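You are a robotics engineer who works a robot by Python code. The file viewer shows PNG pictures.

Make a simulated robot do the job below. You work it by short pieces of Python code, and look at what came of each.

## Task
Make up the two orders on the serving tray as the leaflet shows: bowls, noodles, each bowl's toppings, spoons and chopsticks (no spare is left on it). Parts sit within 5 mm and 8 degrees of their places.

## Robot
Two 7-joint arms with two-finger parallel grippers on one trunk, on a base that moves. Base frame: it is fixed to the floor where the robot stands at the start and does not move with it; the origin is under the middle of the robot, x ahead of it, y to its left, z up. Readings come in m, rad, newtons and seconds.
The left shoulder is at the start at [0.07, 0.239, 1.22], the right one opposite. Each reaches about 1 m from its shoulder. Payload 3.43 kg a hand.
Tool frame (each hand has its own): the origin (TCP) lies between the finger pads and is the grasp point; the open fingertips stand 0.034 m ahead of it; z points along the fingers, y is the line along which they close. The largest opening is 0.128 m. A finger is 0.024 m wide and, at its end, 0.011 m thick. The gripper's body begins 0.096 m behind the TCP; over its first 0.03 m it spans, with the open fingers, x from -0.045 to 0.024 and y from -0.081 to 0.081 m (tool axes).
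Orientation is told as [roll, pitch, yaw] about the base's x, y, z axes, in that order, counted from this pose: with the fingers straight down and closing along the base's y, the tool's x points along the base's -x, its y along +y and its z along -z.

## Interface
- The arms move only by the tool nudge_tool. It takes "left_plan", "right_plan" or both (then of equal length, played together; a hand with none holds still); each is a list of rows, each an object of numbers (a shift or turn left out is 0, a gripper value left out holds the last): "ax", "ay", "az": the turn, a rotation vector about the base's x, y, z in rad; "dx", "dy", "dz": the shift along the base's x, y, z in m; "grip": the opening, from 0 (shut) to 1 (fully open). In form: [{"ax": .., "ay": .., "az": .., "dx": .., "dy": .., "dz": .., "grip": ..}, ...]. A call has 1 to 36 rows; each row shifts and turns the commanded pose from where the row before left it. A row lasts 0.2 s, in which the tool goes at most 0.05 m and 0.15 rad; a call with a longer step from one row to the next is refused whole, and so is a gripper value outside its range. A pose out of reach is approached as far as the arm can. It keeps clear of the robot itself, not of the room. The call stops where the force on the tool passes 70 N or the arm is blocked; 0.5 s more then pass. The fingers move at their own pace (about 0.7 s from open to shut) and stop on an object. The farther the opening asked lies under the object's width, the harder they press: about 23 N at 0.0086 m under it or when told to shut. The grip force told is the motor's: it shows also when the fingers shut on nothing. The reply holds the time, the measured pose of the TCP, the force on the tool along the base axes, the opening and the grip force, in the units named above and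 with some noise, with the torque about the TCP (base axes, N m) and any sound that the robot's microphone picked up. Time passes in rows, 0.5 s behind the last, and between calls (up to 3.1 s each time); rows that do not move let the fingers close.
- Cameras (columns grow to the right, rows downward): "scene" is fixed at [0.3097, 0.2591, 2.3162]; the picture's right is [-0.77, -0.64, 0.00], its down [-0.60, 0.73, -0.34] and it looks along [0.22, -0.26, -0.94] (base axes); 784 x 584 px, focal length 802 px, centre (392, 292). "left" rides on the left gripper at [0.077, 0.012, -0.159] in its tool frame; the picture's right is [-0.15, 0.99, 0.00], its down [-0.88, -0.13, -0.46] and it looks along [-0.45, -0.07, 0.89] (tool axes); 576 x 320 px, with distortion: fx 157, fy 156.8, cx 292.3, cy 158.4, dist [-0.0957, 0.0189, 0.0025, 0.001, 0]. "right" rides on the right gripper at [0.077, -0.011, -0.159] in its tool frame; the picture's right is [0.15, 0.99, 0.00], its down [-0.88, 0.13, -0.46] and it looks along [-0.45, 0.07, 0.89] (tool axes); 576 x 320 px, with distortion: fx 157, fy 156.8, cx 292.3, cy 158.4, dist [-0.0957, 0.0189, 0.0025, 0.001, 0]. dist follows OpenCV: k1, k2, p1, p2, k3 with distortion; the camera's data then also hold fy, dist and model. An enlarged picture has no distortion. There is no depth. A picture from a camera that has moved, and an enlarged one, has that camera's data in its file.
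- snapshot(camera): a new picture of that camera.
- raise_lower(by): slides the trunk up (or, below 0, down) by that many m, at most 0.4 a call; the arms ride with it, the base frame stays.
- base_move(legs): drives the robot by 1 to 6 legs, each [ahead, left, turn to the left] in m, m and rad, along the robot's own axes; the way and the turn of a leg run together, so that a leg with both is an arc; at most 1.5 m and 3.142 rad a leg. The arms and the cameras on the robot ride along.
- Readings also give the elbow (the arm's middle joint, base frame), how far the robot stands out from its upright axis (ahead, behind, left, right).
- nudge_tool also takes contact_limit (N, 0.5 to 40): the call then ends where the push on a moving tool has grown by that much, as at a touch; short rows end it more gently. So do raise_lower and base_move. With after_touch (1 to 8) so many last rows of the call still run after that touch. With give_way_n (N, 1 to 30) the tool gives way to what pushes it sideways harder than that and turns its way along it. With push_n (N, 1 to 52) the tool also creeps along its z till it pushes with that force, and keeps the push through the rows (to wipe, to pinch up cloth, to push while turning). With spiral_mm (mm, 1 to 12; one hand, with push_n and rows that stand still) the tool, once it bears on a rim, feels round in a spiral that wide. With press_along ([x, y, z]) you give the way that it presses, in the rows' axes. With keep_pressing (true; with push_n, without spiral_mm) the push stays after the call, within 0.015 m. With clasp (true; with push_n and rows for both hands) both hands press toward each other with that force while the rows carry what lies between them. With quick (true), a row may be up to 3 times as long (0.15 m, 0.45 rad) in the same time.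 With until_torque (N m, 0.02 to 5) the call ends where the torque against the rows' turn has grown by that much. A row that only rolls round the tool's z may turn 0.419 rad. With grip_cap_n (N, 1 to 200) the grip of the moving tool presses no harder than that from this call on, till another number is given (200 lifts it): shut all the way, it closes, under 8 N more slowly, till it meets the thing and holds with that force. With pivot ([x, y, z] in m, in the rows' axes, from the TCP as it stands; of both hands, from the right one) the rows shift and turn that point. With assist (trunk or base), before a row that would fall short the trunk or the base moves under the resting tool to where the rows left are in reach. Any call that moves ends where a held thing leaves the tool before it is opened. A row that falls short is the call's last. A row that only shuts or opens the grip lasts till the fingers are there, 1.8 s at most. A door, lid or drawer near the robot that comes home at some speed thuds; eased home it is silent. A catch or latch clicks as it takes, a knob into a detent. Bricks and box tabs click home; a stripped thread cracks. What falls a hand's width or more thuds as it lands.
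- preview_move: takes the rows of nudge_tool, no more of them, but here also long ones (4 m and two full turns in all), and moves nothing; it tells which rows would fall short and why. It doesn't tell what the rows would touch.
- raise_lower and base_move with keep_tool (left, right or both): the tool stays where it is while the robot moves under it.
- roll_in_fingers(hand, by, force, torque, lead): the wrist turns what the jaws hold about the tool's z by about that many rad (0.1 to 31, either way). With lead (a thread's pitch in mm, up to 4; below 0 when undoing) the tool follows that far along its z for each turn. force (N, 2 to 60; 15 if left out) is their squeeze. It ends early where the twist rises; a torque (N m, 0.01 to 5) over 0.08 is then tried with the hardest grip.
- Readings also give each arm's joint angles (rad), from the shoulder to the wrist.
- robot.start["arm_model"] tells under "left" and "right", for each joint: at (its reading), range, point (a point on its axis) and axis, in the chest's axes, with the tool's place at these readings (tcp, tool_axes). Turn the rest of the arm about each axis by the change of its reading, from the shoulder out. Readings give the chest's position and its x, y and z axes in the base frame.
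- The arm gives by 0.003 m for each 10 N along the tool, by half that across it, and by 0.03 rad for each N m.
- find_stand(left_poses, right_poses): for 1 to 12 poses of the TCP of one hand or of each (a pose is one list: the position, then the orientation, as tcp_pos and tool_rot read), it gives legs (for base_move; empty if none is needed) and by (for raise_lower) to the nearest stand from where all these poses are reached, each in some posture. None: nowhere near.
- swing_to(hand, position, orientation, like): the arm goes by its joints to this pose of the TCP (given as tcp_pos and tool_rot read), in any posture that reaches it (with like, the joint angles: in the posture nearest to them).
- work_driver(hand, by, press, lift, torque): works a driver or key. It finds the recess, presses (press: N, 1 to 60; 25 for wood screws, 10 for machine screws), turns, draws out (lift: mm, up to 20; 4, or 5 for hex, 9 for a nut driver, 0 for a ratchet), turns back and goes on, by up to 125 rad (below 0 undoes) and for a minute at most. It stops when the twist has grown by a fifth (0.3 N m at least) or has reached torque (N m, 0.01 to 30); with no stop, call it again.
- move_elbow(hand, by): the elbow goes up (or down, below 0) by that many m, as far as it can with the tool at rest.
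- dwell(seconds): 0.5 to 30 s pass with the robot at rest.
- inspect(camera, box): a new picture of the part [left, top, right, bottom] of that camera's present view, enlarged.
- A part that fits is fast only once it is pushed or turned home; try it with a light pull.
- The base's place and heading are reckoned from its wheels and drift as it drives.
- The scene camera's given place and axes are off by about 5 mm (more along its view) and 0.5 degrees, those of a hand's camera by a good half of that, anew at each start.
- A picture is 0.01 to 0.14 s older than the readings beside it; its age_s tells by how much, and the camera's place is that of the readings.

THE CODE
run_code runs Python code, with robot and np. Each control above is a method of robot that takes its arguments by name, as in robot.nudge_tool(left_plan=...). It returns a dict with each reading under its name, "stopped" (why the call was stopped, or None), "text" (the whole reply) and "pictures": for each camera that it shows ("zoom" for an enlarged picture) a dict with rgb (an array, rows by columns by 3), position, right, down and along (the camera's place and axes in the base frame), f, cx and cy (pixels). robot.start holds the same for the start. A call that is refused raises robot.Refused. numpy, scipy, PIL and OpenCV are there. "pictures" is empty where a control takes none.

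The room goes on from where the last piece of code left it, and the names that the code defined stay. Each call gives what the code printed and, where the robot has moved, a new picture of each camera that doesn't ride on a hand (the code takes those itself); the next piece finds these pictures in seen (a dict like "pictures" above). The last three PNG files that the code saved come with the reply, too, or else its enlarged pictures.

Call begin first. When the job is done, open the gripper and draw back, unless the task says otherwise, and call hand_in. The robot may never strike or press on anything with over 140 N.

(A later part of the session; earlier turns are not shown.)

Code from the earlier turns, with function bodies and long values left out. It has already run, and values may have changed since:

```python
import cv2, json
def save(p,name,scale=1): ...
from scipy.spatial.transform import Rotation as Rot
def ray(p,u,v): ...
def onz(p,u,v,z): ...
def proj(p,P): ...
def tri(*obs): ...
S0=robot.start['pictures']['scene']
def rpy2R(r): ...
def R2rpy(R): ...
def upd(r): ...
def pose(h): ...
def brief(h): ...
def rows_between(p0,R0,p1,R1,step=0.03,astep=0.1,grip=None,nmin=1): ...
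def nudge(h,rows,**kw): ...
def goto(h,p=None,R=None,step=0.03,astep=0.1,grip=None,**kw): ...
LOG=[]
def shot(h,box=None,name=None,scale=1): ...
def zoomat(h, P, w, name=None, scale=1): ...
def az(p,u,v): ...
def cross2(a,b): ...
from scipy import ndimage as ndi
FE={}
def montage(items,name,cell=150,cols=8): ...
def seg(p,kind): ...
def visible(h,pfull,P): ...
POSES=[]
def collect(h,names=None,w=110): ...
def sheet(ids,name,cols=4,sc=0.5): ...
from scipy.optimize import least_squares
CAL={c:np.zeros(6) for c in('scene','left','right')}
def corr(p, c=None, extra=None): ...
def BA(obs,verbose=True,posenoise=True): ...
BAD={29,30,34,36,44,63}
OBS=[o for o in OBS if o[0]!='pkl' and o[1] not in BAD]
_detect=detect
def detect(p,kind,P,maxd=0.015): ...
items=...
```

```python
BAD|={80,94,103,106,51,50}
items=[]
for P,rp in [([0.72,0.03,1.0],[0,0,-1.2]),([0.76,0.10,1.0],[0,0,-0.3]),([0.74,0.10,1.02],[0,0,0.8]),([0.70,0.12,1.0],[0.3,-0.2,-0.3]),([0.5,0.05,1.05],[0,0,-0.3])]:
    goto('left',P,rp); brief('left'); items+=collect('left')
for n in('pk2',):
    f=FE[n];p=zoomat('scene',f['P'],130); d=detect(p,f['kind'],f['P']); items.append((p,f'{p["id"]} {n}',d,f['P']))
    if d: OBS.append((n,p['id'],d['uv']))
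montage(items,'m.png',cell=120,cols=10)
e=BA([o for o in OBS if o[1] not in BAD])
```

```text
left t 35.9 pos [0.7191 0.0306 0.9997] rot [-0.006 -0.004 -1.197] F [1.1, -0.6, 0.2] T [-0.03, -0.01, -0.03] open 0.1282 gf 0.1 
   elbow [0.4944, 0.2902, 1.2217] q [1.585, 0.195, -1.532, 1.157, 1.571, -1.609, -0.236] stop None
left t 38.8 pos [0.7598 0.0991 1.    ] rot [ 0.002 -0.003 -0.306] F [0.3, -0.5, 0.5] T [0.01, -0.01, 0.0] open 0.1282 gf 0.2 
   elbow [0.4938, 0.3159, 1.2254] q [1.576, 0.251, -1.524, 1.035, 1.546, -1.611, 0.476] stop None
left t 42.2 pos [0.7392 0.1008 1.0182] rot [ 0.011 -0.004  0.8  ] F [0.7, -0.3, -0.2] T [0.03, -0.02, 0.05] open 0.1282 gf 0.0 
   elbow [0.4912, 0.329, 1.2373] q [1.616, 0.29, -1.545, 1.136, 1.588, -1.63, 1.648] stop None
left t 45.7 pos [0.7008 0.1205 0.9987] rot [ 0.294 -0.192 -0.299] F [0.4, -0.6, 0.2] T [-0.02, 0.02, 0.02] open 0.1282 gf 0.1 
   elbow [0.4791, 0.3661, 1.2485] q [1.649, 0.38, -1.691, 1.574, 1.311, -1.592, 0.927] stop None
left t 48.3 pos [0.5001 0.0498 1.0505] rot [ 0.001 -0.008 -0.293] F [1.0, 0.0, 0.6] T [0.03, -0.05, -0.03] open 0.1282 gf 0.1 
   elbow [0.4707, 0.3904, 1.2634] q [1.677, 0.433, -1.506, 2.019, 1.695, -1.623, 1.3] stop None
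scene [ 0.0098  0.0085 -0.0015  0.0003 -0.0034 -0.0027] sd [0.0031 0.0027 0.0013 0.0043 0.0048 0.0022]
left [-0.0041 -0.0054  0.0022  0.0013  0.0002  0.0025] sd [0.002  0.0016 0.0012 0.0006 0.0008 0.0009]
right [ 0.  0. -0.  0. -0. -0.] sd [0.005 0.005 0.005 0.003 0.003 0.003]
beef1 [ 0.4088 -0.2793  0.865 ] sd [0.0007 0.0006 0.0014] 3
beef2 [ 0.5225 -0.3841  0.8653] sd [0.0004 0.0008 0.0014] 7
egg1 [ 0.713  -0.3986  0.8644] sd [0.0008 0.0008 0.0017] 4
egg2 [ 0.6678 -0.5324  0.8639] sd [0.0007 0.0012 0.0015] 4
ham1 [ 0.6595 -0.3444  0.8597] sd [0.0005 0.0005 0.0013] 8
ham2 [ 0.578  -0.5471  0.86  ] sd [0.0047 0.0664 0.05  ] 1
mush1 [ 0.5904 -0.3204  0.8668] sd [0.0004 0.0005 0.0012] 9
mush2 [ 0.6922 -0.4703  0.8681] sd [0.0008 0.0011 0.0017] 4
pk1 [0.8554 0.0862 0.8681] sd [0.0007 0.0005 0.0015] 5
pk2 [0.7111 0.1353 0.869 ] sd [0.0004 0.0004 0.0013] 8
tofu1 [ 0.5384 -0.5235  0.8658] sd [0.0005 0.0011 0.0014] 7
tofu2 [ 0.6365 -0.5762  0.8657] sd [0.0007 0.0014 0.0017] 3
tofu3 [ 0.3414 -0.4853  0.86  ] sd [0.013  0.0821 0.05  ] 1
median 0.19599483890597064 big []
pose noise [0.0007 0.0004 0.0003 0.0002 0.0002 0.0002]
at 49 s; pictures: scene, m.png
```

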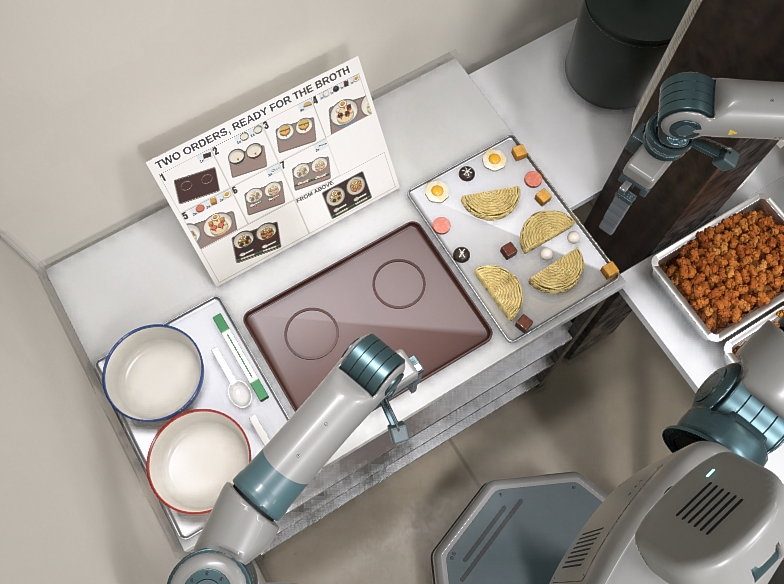

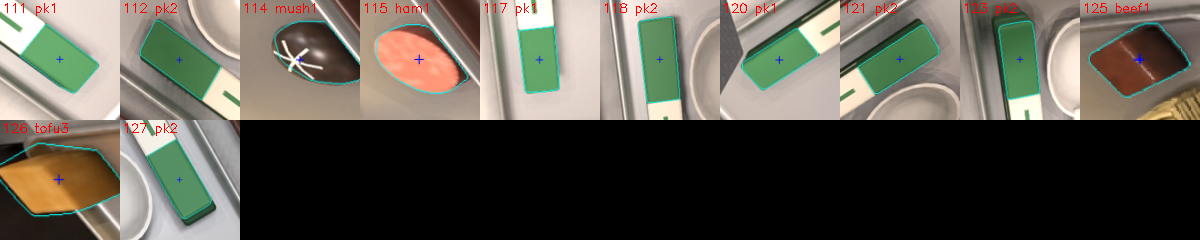

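```python
goto('left',[0.40,0.08,1.08],[0,0,-0.3]); brief('left')
S0['cam']='scene'
def ortho(ps,O,ex,ey,w,h,ppm):
    # picture of the plane through O (centre); ex = picture right, ey = picture up; w,h in m
    W,H=int(round(w*ppm)),int(round(h*ppm))
    xs=(np.arange(W)+0.5-W/2)/ppm; ys=(H/2-np.arange(H)-0.5)/ppm
    X,Y=np.meshgrid(xs,ys); P=np.array(O)+X[...,None]*np.array(ex)+Y[...,None]*np.array(ey)
    acc=np.zeros((H,W,3));ws=np.zeros((H,W,1))
    for p in (ps if isinstance(ps,list) else [ps]):
        q=corr(p); uv=proj(q,P.reshape(-1,3)).reshape(H,W,2).astype(np.float32)-0.5
        hh,ww=p['rgb'].shape[:2]
        ok=(uv[...,0]>0)&(uv[...,0]<ww-1)&(uv[...,1]>0)&(uv[...,1]<hh-1)&(((P-q['position'])@q['along'])>0)
        im=cv2.remap(p['rgb'],uv[...,0],uv[...,1],cv2.INTER_CUBIC)
        acc+=im*ok[...,None]; ws+=ok[...,None]
    return (acc/np.maximum(ws,1)).astype(np.uint8)
def grid(im,ppm,step=0.01,lab=0.05,c0=(0,0),col=(0,255,255),alpha=0.25):
    im=im.copy();H,W=im.shape[:2];ov=im.copy()
    for ax,(N,c) in enumerate(((W,c0[0]),(H,c0[1]))):
        for k in range(int(np.floor((c-N/2/ppm)/step)),int(np.ceil((c+N/2/ppm)/step))+1):
            v=k*step; px=int(round((N/2+(v-c)*ppm if ax==0 else N/2-(v-c)*ppm)-0.5))
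            big=abs(v/lab-round(v/lab))<1e-6
            a,b=((px,0),(px,H)) if ax==0 else ((0,px),(W,px))
            cv2.line(ov,a,b,(255,255,0) if big else col,1)
            if big: cv2.putText(im,'%d'%round(v*1000),(px+2,12) if ax==0 else (2,px-2),0,0.45,(255,0,255),1); cv2.putText(ov,'%d'%round(v*1000),(px+2,12) if ax==0 else (2,px-2),0,0.45,(255,0,255),1)
    return cv2.addWeighted(ov,alpha,im,1-alpha,0)
def tiles(P,half,z=None,w=150):
    SC=corr(S0); pts=[np.array(P)+[a*half[0],b*half[1],0] for a in(-1,1) for b in(-1,1)]
    uv=proj(SC,pts); lo=np.clip(uv.min(0),0,None);hi=np.minimum(uv.max(0),[784,584]); hh=int(w*584/784); out=[]
    nx=int(np.ceil((hi[0]-lo[0])/(w-6)));ny=int(np.ceil((hi[1]-lo[1])/(hh-6)))
    for i in range(nx):
        for j in range(ny):
            x=min(int(lo[0]+i*(w-6)),784-w);y=min(int(lo[1]+j*(hh-6)),584-hh)
            out.append(shot('scene',[x,y,x+w,y+hh]))
    return out
TR0=[shot('scene',[x,y,x+150,y+112]) for x in(232,370) for y in(210,305,390)]
th=-0.325; EU=np.array([np.cos(th),np.sin(th),0]); ER=np.array([np.sin(th),-np.cos(th),0])
O=np.array([0.637,-0.083,0.86])
im=ortho(TR0,O,ER,EU,0.44,0.34,2500); save(grid(im,2500),'a.png')
```

```text
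left t 50.2 pos [0.4021 0.0803 1.0818] rot [ 0.     0.001 -0.301] F [0.2, 0.0, 0.0] T [0.0, -0.01, 0.02] open 0.1282 gf 0.1 
   elbow [0.4578, 0.4131, 1.2952] q [1.744, 0.496, -1.443, 2.318, 1.824, -1.616, 1.538] stop None
at 50 s; pictures: scene, a.png
```

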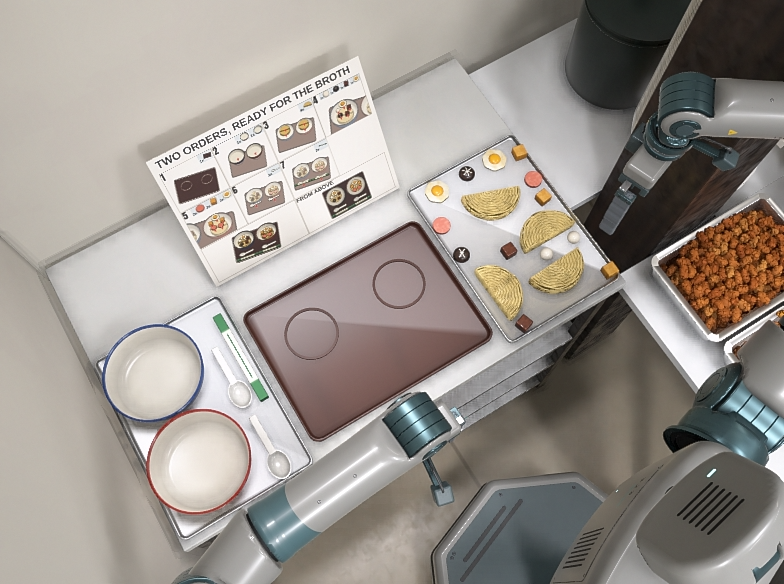

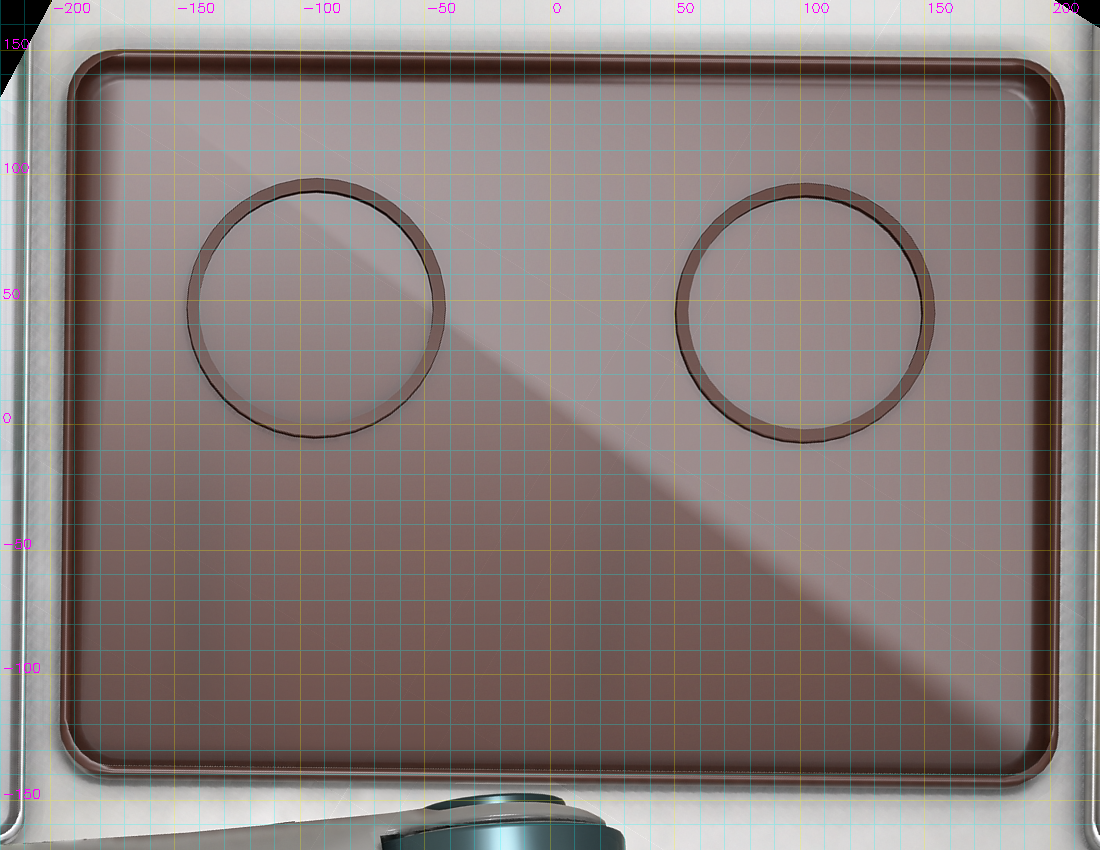

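```python
ZB=[shot('scene',[318,165,378,210]) for i in range(6)]
print(ZB[0]['f']/802.3)
avgB=np.mean([z['rgb'].astype(float) for z in ZB],0).astype(np.uint8)
ZC=[shot('scene',[300,150,400,225]) for i in range(8)]
avgC=np.mean([z['rgb'].astype(float) for z in ZC],0).astype(np.uint8)
save(avgC,'a.png',1.5)
```

```text
12.977190577090864
at 50 s; pictures: a.png
```

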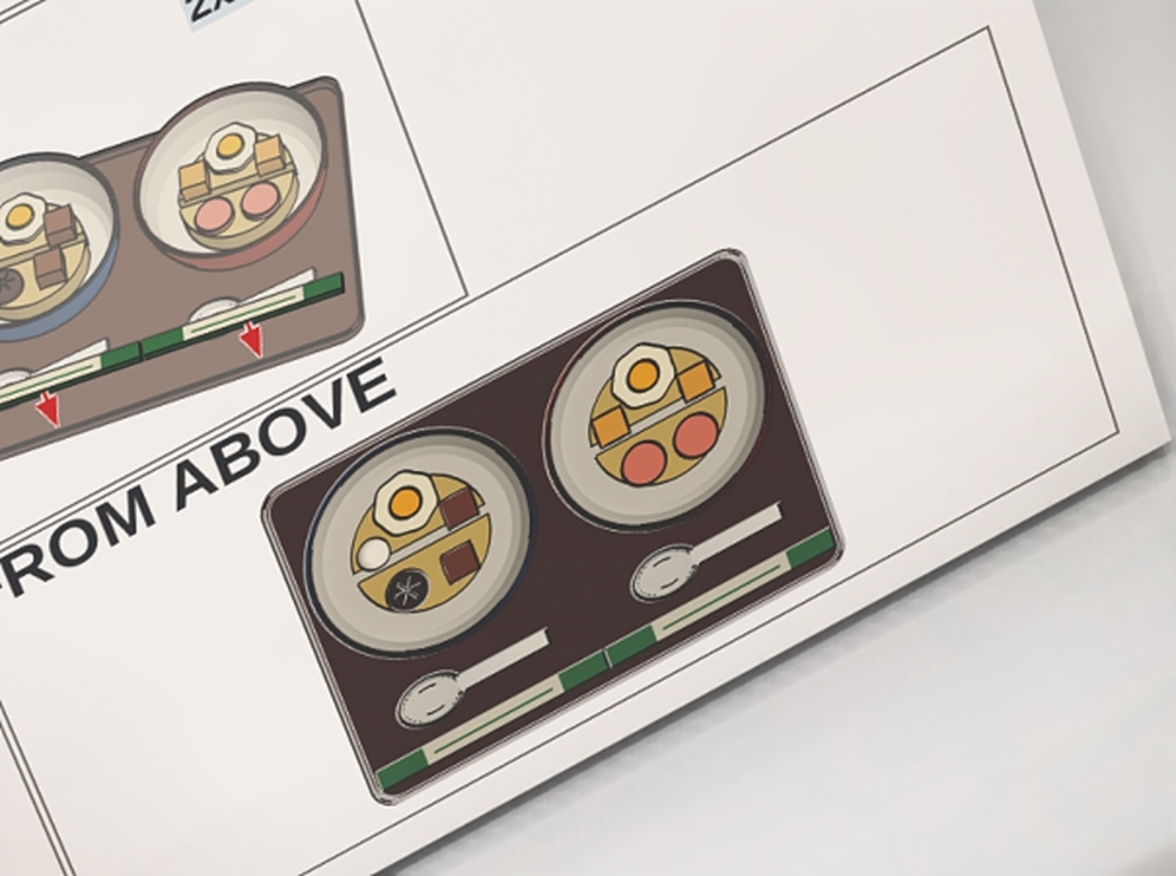

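```python
def edgefit(img,a,b,rng=6,n=40,lo=0.12,hi=0.88,sign=1):
    # line along the strongest dark->bright step, going along the left normal of a->b times sign
    g=cv2.GaussianBlur(img.astype(np.float32).mean(2) if img.ndim==3 else img.astype(np.float32),(0,0),0.7)
    a=np.array(a,float);b=np.array(b,float);t=(b-a)/np.linalg.norm(b-a);nn=sign*np.array([t[1],-t[0]]);pts=[]
    s=np.arange(-rng,rng,0.1)
    for f in np.linspace(lo,hi,n):
        c=a+f*(b-a);xy=c[None]+s[:,None]*nn
        v=ndi.map_coordinates(g,[xy[:,1]-0.5,xy[:,0]-0.5],order=3); top=v[-10:].mean()
        dv=np.gradient(v); 
        # outermost strong step
        pk=[i for i in range(1,len(dv)-1) if dv[i]>=dv[i-1] and dv[i]>dv[i+1] and dv[i]>0.45*dv.max()]
        if pk: pts.append(xy[pk[-1]])
    pts=np.array(pts,np.float32); vx,vy,x0,y0=cv2.fitLine(pts,cv2.DIST_HUBER,0.3,0.01,0.01).ravel()
    L=np.array([vy,-vx,-(vy*x0-vx*y0)]); return L,np.std(pts@L[:2]+L[2])
c=np.array([(255,489),(738,243),(851,560),(380,812)])/1.5
Ls=[edgefit(avgC,c[i],c[(i+1)%4]) for i in range(4)]; print([l[1] for l in Ls])
cs=[np.cross(Ls[i-1][0],Ls[i][0]) for i in range(4)]; cs=np.array([x[:2]/x[2] for x in cs]); print(cs*1.5)
TW,TH=400.,290.
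Hm=cv2.getPerspectiveTransform(np.float32([(-TW/2,TH/2),(TW/2,TH/2),(TW/2,-TH/2),(-TW/2,-TH/2)]),np.float32(cs))
def leaf(cx,cy,w,h,ppmm,img=None,H=None):
    img=avgC if img is None else img; H=Hm if H is None else H
    W_,H_=int(w*ppmm),int(h*ppmm)
    X,Y=np.meshgrid(cx+(np.arange(W_)+.5-W_/2)/ppmm,cy+(H_/2-np.arange(H_)-.5)/ppmm)
    q=np.stack([X,Y,np.ones_like(X)],-1)@H.T
    return cv2.remap(img,(q[...,0]/q[...,2]-.5).astype(np.float32),(q[...,1]/q[...,2]-.5).astype(np.float32),cv2.INTER_CUBIC)
save(grid(leaf(0,0,440,340,2.5),2500),'a.png')
save(grid(leaf(-98,42,200,200,5),5000,c0=(-.098,.042)),'b.png')
save(grid(leaf(98,42,200,200,5),5000,c0=(.098,.042)),'c.png')
```

```text
[np.float32(0.060880322), np.float32(0.056909274), np.float32(0.054321684), np.float32(0.060918003)]
[[251.8658 498.9097]
 [740.015  238.5588]
 [851.9415 558.4029]
 [378.8903 814.7811]]
at 50 s; pictures: a.png, b.png, c.png
```

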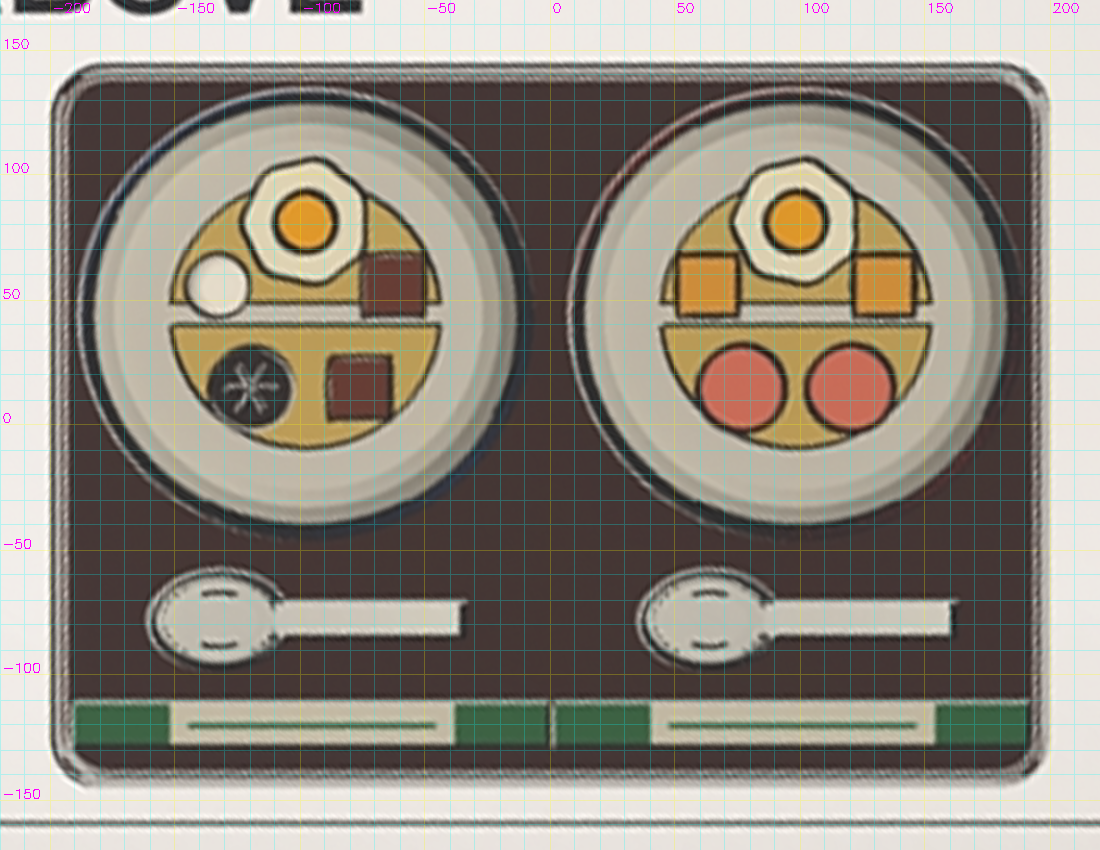

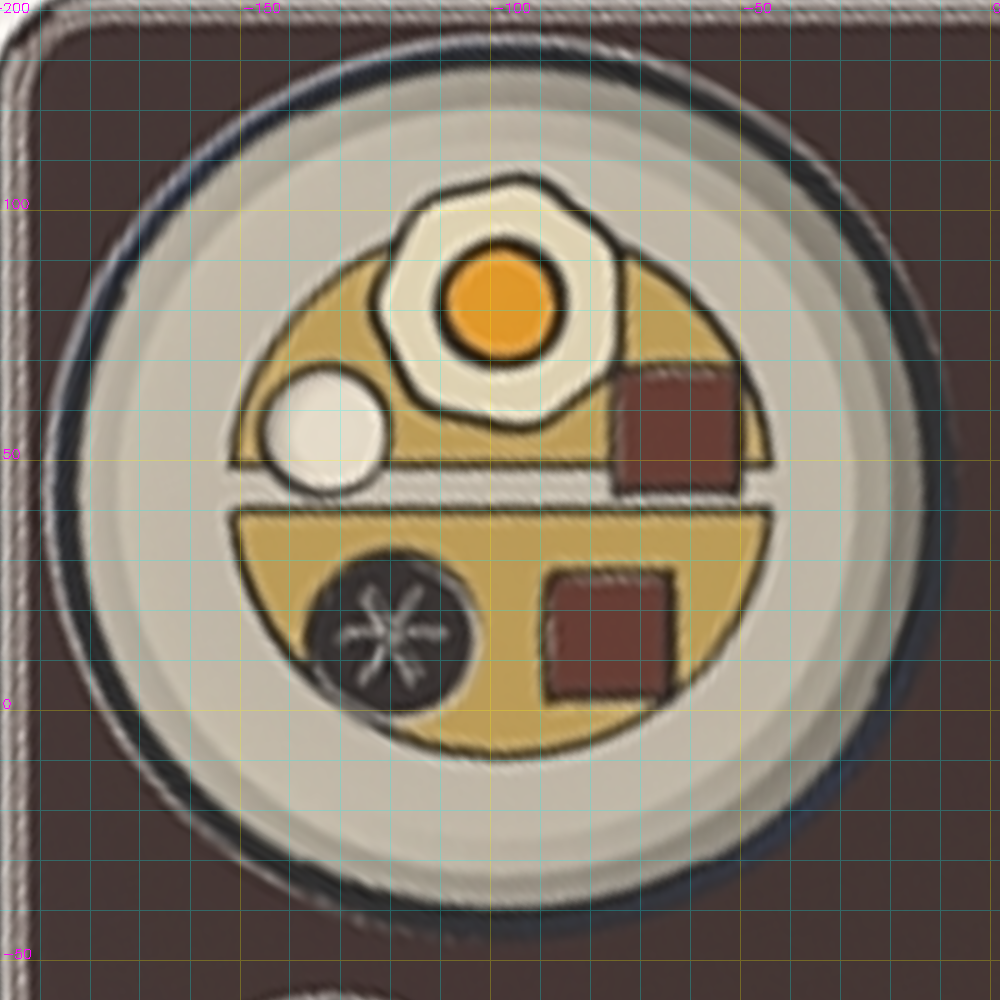

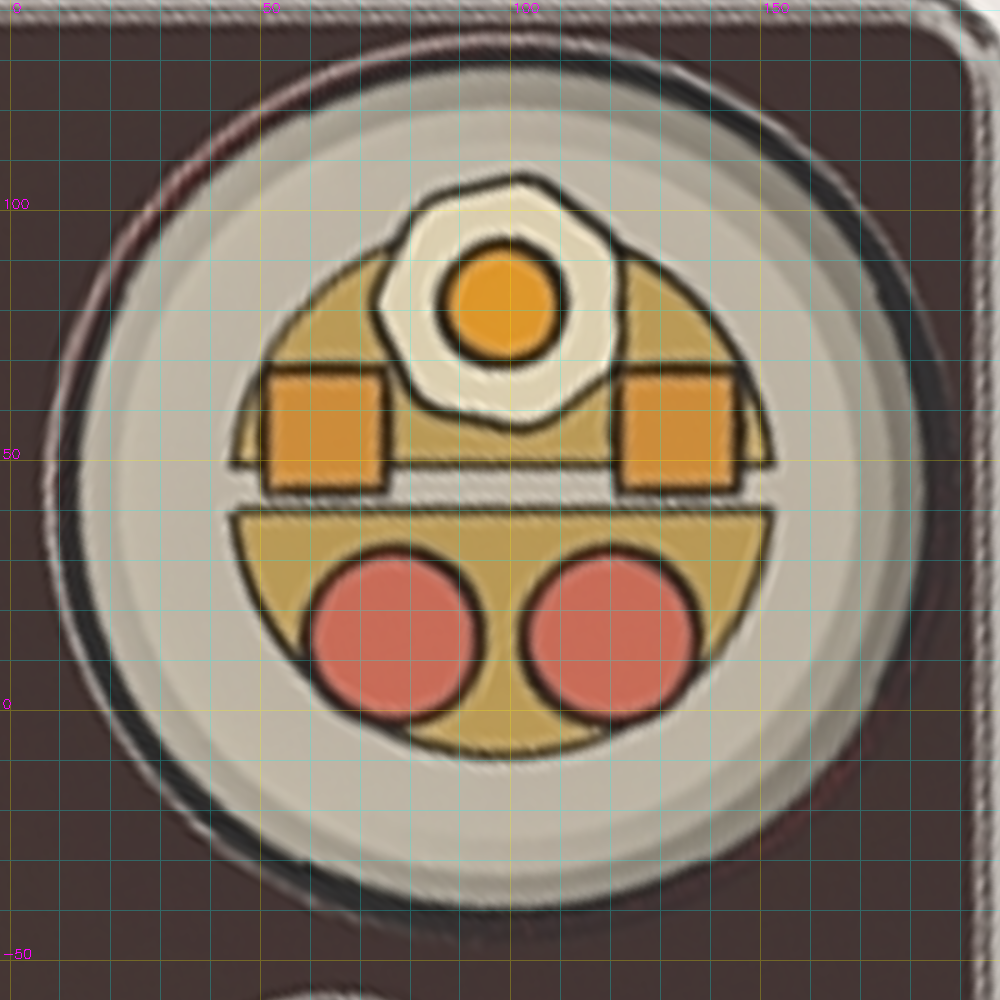

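```python
LF=leaf(0,0,440,340,5); 
def lcen(x,y,r,tol=28):
    W,H=LF.shape[1],LF.shape[0]; px,py=int(W/2+x*5),int(H/2-y*5)
    f=cv2.GaussianBlur(LF,(0,0),1.5).astype(float); ref=np.median(f[py-4:py+5,px-4:px+5].reshape(-1,3),0)
    m=np.linalg.norm(f-ref,axis=2)<tol; yy,xx=np.indices(m.shape); m&=(np.hypot(xx-px,yy-py)<r*5)
    lab,n=ndi.label(m); m=ndi.binary_fill_holes(lab==lab[py,px]); yy,xx=np.nonzero(m)
    X=(xx+.5-W/2)/5;Y=(H/2-yy-.5)/5
    return np.round([X.mean(),Y.mean(),X.min(),X.max(),Y.min(),Y.max()],1)
for n,a in dict(yolkL=(-98,81,20,60),yolkR=(98,81,20,60),ball=(-133,56,16,70),tofuL=(63,56,20,50),tofuR=(133,56,20,50),hamL=(76,15,22,50),hamR=(120,15,22,50),beefU=(-63,56,18,22),beefD=(-76,15,18,22),bowlL=(-160,44,200,110),bowlR=(160,44,200,110),pkL=(-95,-114,70,70),pkR=(95,-114,70,70),spL=(-70,-77,120,80),spR=(126,-77,120,80),g1=(-170,-120,30,30),g2=(-20,-120,30,30),g3=(20,-120,30,30),g4=(170,-120,30,30)).items(): print(n,lcen(*a))
save(grid(leaf(-98,-95,220,110,5),5000,c0=(-.098,-.095)),'a.png')
V={}
goto('left',[0.67,-0.10,0.97],[0,0,-0.33]); upd(robot.dwell(seconds=0.5))
RL=O+ER*-0.0935+EU*0.0465; RR=O+ER*0.102+EU*0.0445
V['r1']=[zoomat('left',RL,130),zoomat('left',RR,130),shot('left',[120,0,430,172])]
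goto('left',[0.70,0.03,0.99],[0,0,-0.33]); upd(robot.dwell(seconds=0.5))
V['r2']=[zoomat('left',RL,130),zoomat('left',RR,130),shot('left',[300,0,576,240]),shot('left',[200,0,460,150])]
sheet([p['id'] for p in V['r1']+V['r2']],'m.png',cols=2,sc=1)
```

```text
yolkL [ -97.7   81.1 -107.9  -87.5   71.3   91.3]
yolkR [ 98.5  81.1  88.3 108.3  71.1  91.3]
ball [-132.3   55.5 -143.1 -121.7   44.7   66.7]
tofuL [63.  55.8 52.3 73.7 45.1 66.3]
tofuR [133.6  55.9 123.1 144.1  45.3  66.3]
hamL [76.7 14.6 60.9 91.9 -0.9 30.3]
hamR [120.3  14.6 104.5 135.7  -0.7  30.3]
beefU [-63.   56.5 -77.3 -51.5  44.9  69.5]
beefD [-77.4  15.2 -89.7 -63.7   2.5  28.1]
bowlL [ -98.1   44.3 -182.3  -14.1  -39.1  127.9]
bowlR [ 98.1  44.3  13.9 182.1 -39.1 127.9]
pkL [ -95.1 -118.8 -152.5  -37.7 -127.3 -110.3]
pkR [  97.2 -118.8   39.5  159.3 -127.3 -110.3]
spL [-106.3  -77.6 -157.1  -35.9  -94.5  -61.5]
spR [ 89.9 -77.6  38.9 160.5 -94.5 -61.5]
g1 [-171.1 -120.1 -189.9 -150.3 -129.3 -112.3]
g2 [ -19.2 -120.1  -39.9    0.1 -128.7 -112.1]
g3 [  21.2 -120.2    2.3   41.5 -128.9 -112.3]
g4 [ 172.7 -120.1  153.1  191.9 -128.3 -111.7]
at 56 s; pictures: scene, a.png, m.png
```

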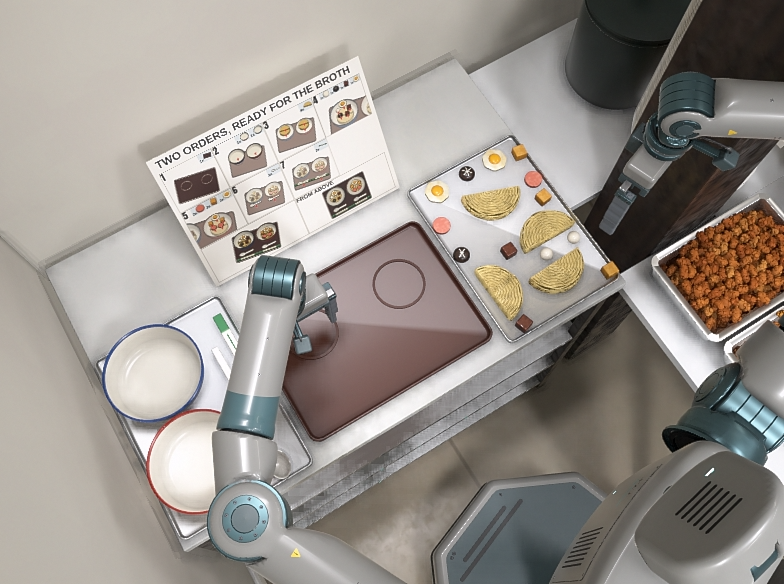

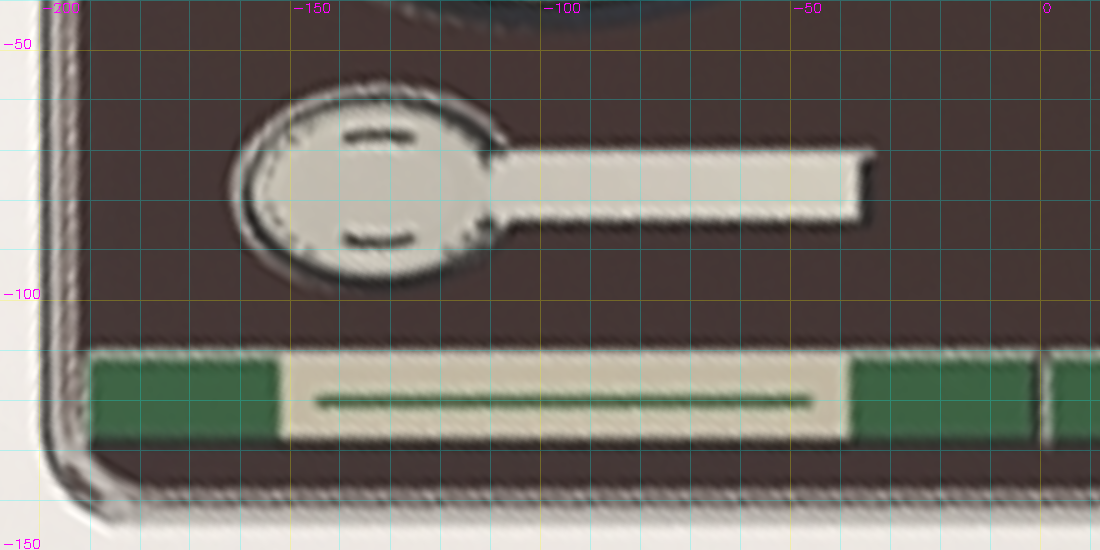

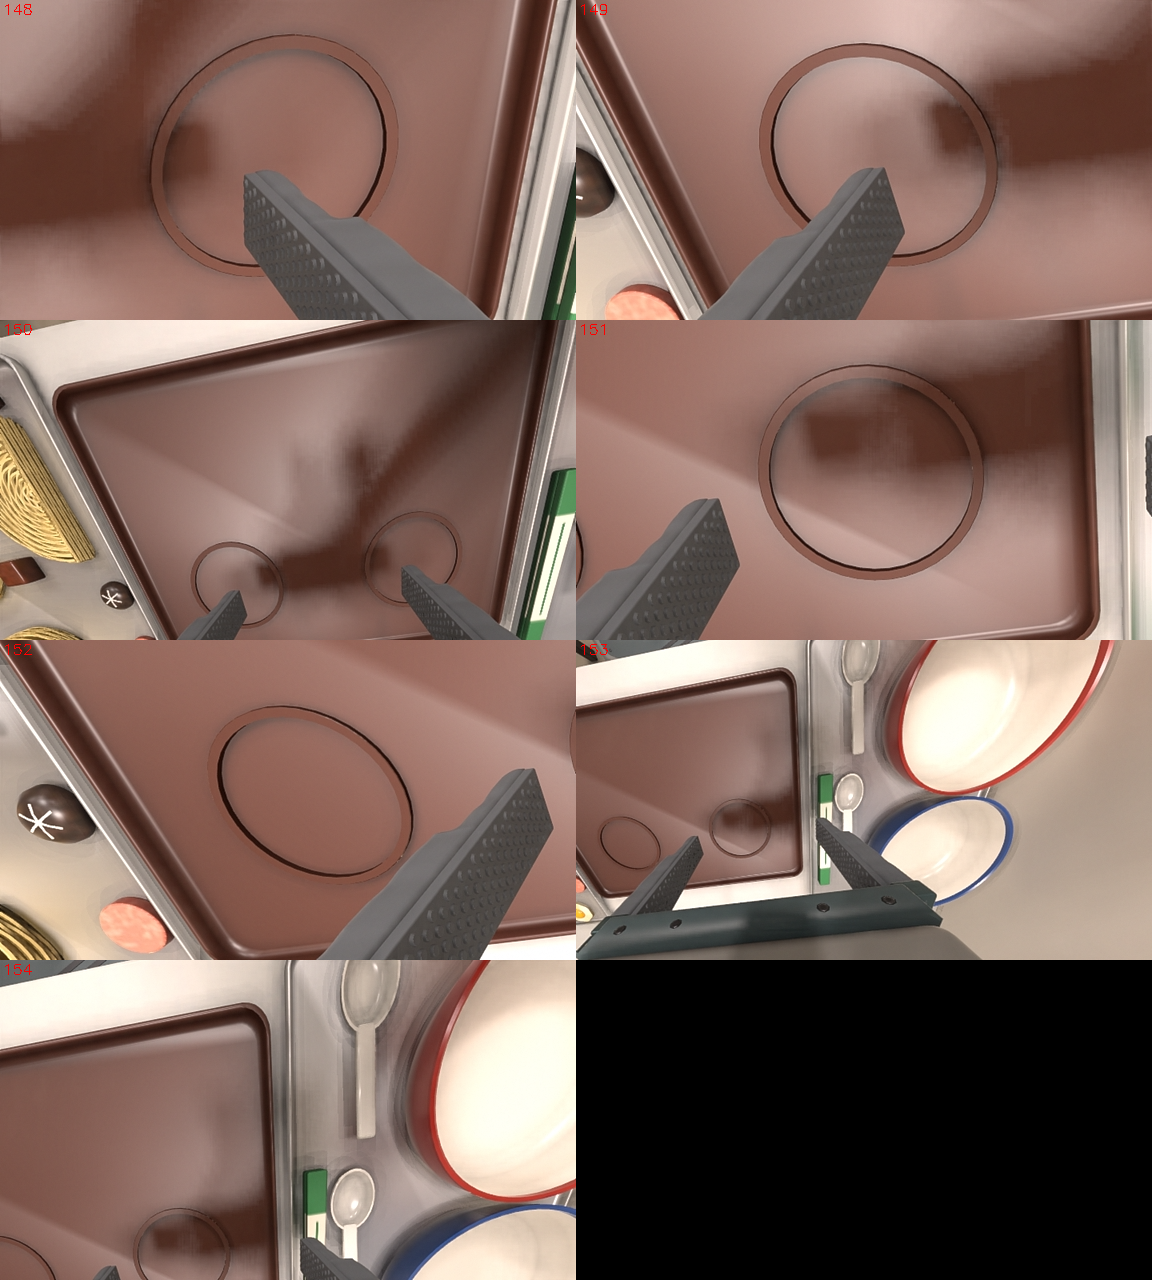

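```python
def circ(im,ppm,r,c=(0,0),col=(0,255,0)):
    H,W=im.shape[:2]; cv2.circle(im,(int(round((W/2+c[0]*ppm-.5)*16)),int(round((H/2-c[1]*ppm-.5)*16))),int(round(r*ppm*16)),col,1,cv2.LINE_AA,4); return im
def ringedges(ps,C,z):
    # radial edges (outer edge of the top face on the far side, dark line on the near side) in a metric view
    ppm=5000; im=ortho(ps,[C[0],C[1],z],ER,EU,0.13,0.13,ppm); return im
rows=[]
for C,k in((RL,0),(RR,1)):
    row=[]
    for ps in (TR0,V['r1'][k],V['r2'][k]):
        im=ortho(ps,np.r_[onz(corr(S0),*proj(corr(S0),C)[0],0.8575)[:2],0.8575],ER,EU,0.125,0.125,3200)
        for r in (0.047,0.052):
            for a in np.arange(0,360,10): cv2.circle(im,(int(round(200-.5+r*3200*np.cos(np.radians(a)))),int(round(200-.5+r*3200*np.sin(np.radians(a))))),1,(0,255,0),-1)
        row.append(im)
    rows.append(np.hstack(row))
save(np.vstack(rows),'a.png')
```

```text
at 56 s; pictures: a.png
```

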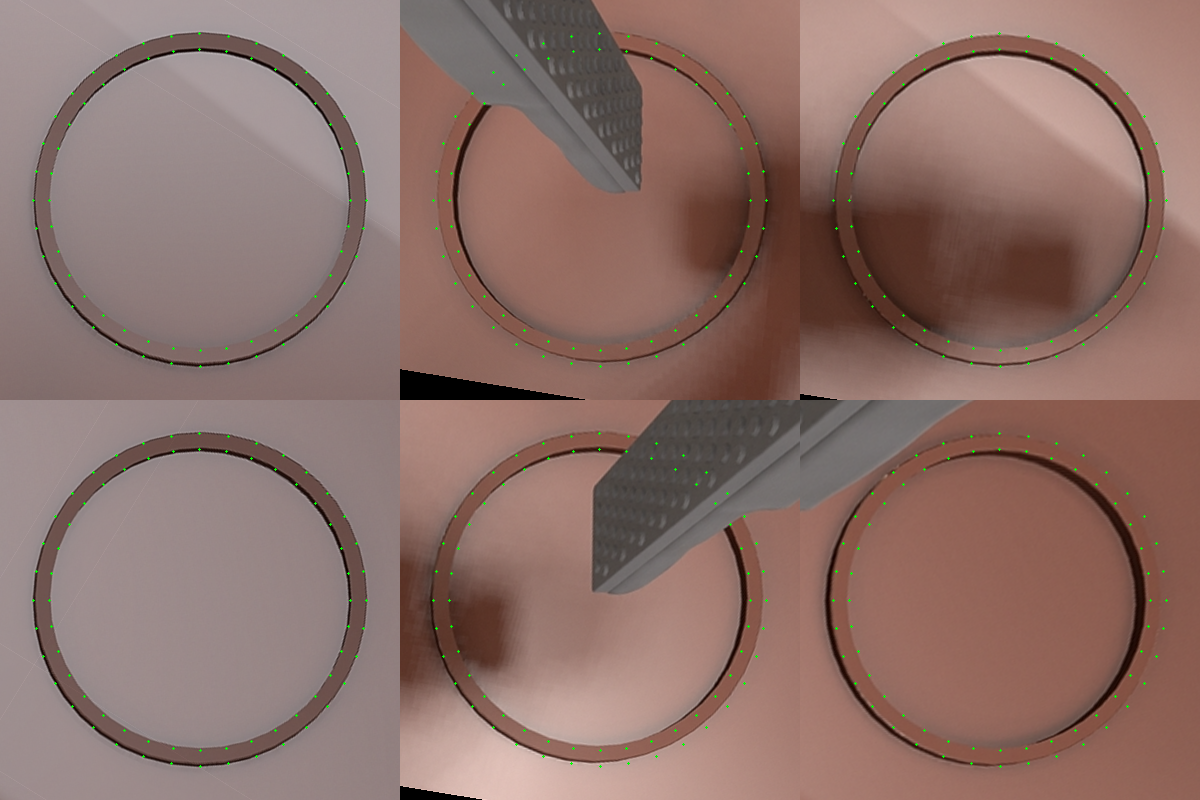

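```python
def grip(h,g,**kw):
    return nudge(h,[dict(grip=float(g))],**kw)
def settle(t=0.5): return upd(robot.dwell(seconds=t))
def touch(h,d,limit=3,step=0.002,**kw):
    d=np.array(d,float); n=int(np.ceil(np.linalg.norm(d)/step)); n=min(n,36)
    return nudge(h,[dict(dx=float(d[0]/n),dy=float(d[1]/n),dz=float(d[2]/n)) for i in range(n)],contact_limit=limit,**kw)
Pt=O+EU*-0.05
goto('left',[Pt[0],Pt[1],0.93],[0,0,-0.336],grip=0); goto('left',[Pt[0],Pt[1],0.90],[0,0,-0.336]); settle(); brief('left')
FC=shot('left',[230,70,360,142],'f.png',2)
r=touch('left',[0,0,-0.02],3,0.001); print(r['text']); settle(); brief('left')
p=shot('scene',[300,280,450,392],'a.png',1.2)
```

```text
left t 59.2 pos [ 0.5912 -0.0671  0.899 ] rot [-0.002  0.001 -0.336] F [-0.4, 0.7, 0.2] T [0.02, -0.01, 0.01] open 0.0 gf 15.0 
   elbow [0.4961, 0.257, 1.1762] q [1.47, 0.122, -1.655, 1.508, 1.475, -1.464, 1.059] stop None
STOPPED: stopped in row 15 (left hand): the force on the tool changed by as much as was asked; the commanded pose now lies on the row's line, as far along as the tool got
time: 62.6
left_tcp_pos: [0.5911, -0.0667, 0.8882]
left_tool_rot: [0.0, 0.001, -0.336]
left_ft_force: [0.0, 0.0, 0.4]
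left_ft_torque: [0.01, 0.01, 0.02]
left_opening: 0.0
left_gripper_force: 14.7
left_joint angles: [1.452, 0.12, -1.662, 1.501, 1.459, -1.456, 1.056]
left_elbow: [0.4969, 0.2586, 1.1662]
right_tcp_pos: [0.3821, -0.4671, 1.1706]
right_tool_rot: [0.003, 0.003, 0.001]
right_ft_force: [0.9, -0.2, 0.0]
right_ft_torque: [-0.03, -0.05, 0.0]
right_opening: 0.1278
right_gripper_force: 0.1
right_joint angles: [0.133, 2.133, 0.012, 2.162, -1.018, 1.393, -2.635]
right_elbow: [0.0724, -0.6028, 1.4506]
left joints allow a turn about the tool's z of: [4.014, -1.92]
trunk travel left (down, up): [-0.702, 0.238]
robot x, y, heading: [-0.0017, -0.0017, -0.001]
stands out: [0.639, 0.299, 0.322, 0.692]
chest position: [0.0052, -0.0027, 1.2215]
chest axes: [[1.0, 0.0, -0.0032], [0.0, 1.0, 0.0019], [0.0032, -0.0019, 1.0]]
stopped in row 15 (left hand): the force on the tool changed by as much as was asked; the commanded pose now lies on the row's line, as far along as the tool got
left t 63.1 pos [ 0.5912 -0.0661  0.8875] rot [ 0.     0.001 -0.336] F [-0.1, 0.7, -0.6] T [0.03, -0.01, 0.0] open 0.0 gf 14.6 
   elbow [0.4973, 0.2584, 1.167] q [1.452, 0.12, -1.662, 1.501, 1.457, -1.456, 1.058] stop None
at 63 s; pictures: scene, f.png, a.png
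```

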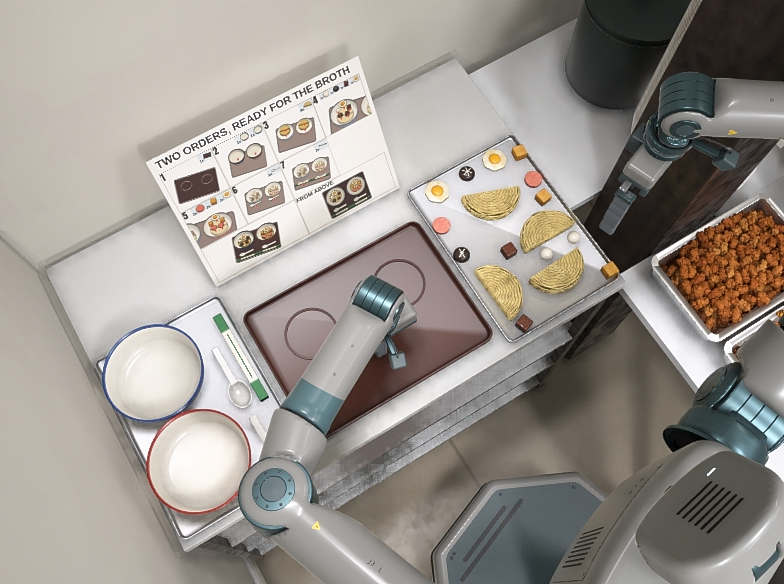

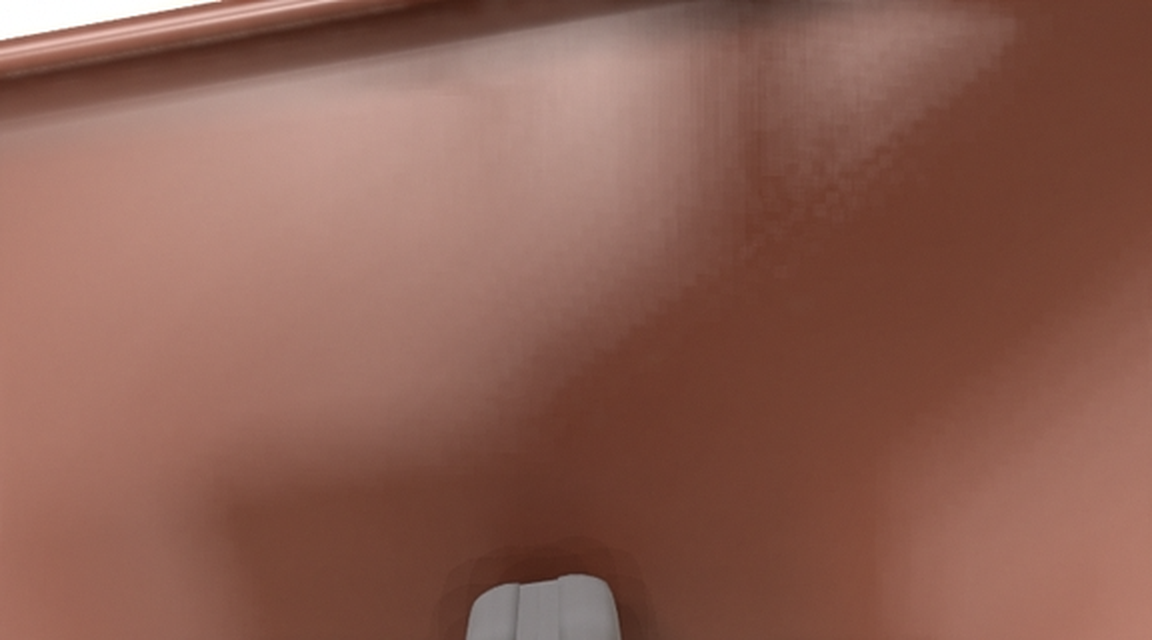

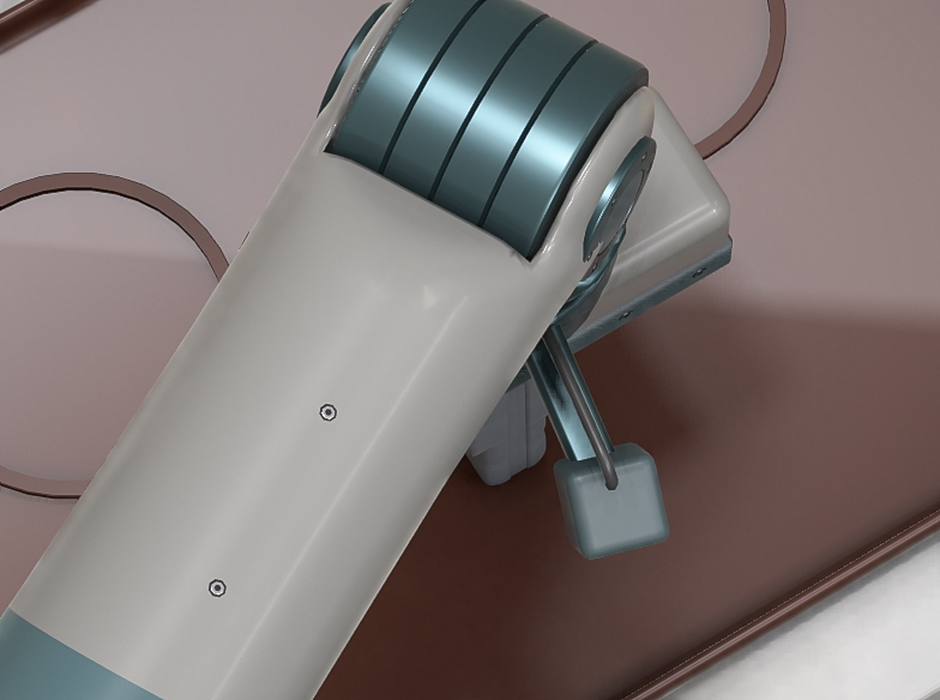

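```python
ps=shot('scene',[300,280,450,392])
t,R=pose('left')
pc=shot('left',[230,120,360,192])
ims=[]
for p in (pc,ps):
    im=ortho(p,t+R@[0.012,0,0.01],R[:,1],-R[:,2],0.06,0.07,6000); ims.append(grid(im,6000,0.005,0.01,c0=(0,-0.01),alpha=0.2))
goto('left',t+[0,0,0.06],grip=0.4); settle(1); brief('left'); t,R=pose('left')
pc=shot('left',[220,110,380,200])
im=ortho(pc,t+R@[0.012,0,0.0],R[:,1],-R[:,2],0.12,0.09,6000); save(grid(im,6000,0.005,0.01,alpha=0.2),'b.png')
save(np.hstack(ims),'a.png')
```

```text
left t 65.3 pos [ 0.5908 -0.0673  0.9472] rot [ 0.     0.003 -0.336] F [-0.4, -0.9, 1.4] T [0.01, 0.02, 0.0] open 0.0509 gf 0.1 
   elbow [0.4969, 0.259, 1.2025] q [1.524, 0.127, -1.6, 1.529, 1.525, -1.532, 1.068] stop None
at 65 s; pictures: scene, b.png, a.png
```

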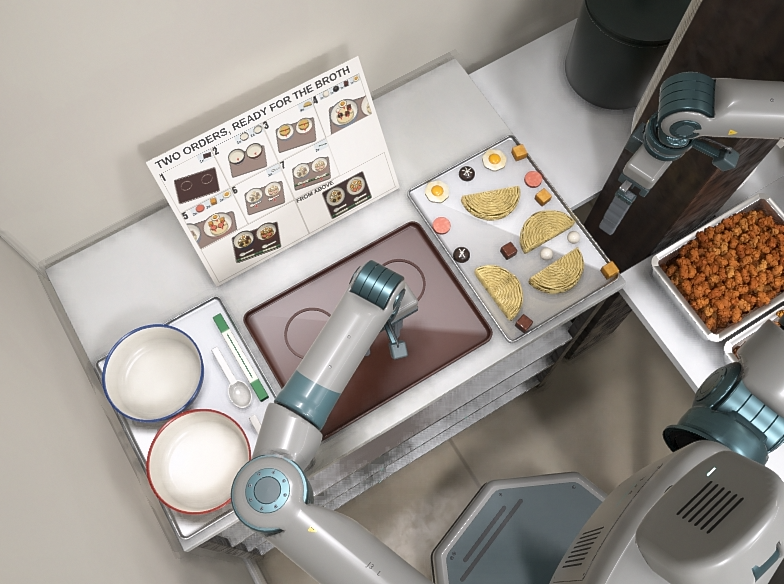

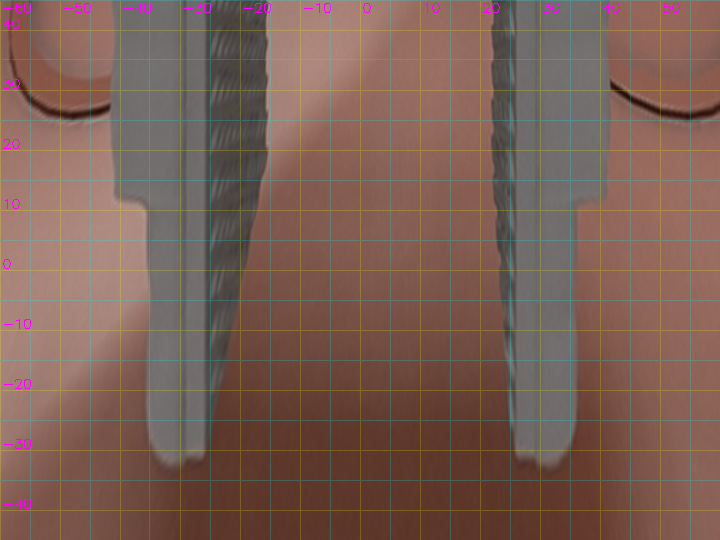

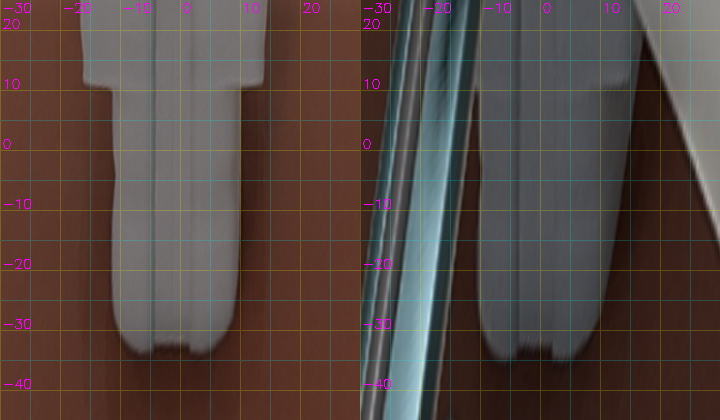

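```python
goto('left',[0.66,-0.06,0.96],[0,0,-0.336],grip=1); settle()
Bv=[shot('left',[376,60,576,220]),shot('left',[376,0,576,130])]
Bs=[shot('scene',[85,318,235,430]),shot('scene',[125,403,280,519])]
goto('left',[0.76,0.14,1.03],[0,0,-0.336]); settle(); brief('left')
Bv+=[shot('left',[280,50,480,190]),shot('left',[260,0,500,130])]
goto('left',[0.74,0.12,1.03],[0,0,0.9]); settle(); brief('left')
Bv+=[shot('left')]
goto('left',[0.74,0.14,1.03],[0,0,-1.6]); settle(); brief('left')
Bv+=[shot('left',[130,0,480,190])]
sheet([p['id'] for p in Bv],'m.png',cols=2,sc=1)
```

```text
left t 69.8 pos [0.7612 0.1398 1.0321] rot [-0.002  0.001 -0.336] F [0.4, -0.6, 0.5] T [-0.02, -0.01, -0.01] open 0.128 gf 0.0 
   elbow [0.4858, 0.3433, 1.2509] q [1.627, 0.321, -1.55, 1.058, 1.599, -1.627, 0.401] stop None
left t 73.4 pos [0.7407 0.1209 1.0282] rot [ 0.004 -0.006  0.9  ] F [1.0, -0.4, 0.0] T [0.01, 0.02, 0.01] open 0.128 gf 0.1 
   elbow [0.4821, 0.3488, 1.2528] q [1.635, 0.33, -1.566, 1.161, 1.609, -1.621, 1.733] stop None
left t 79.7 pos [0.7394 0.1379 1.0316] rot [-0.002  0.002 -1.6  ] F [1.4, 0.6, 0.8] T [0.01, 0.02, 0.0] open 0.128 gf 0.0 
   elbow [0.4828, 0.3586, 1.2433] q [1.614, 0.363, -1.522, 1.176, 1.581, -1.646, -0.785] stop None
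at 80 s; pictures: scene, m.png
```

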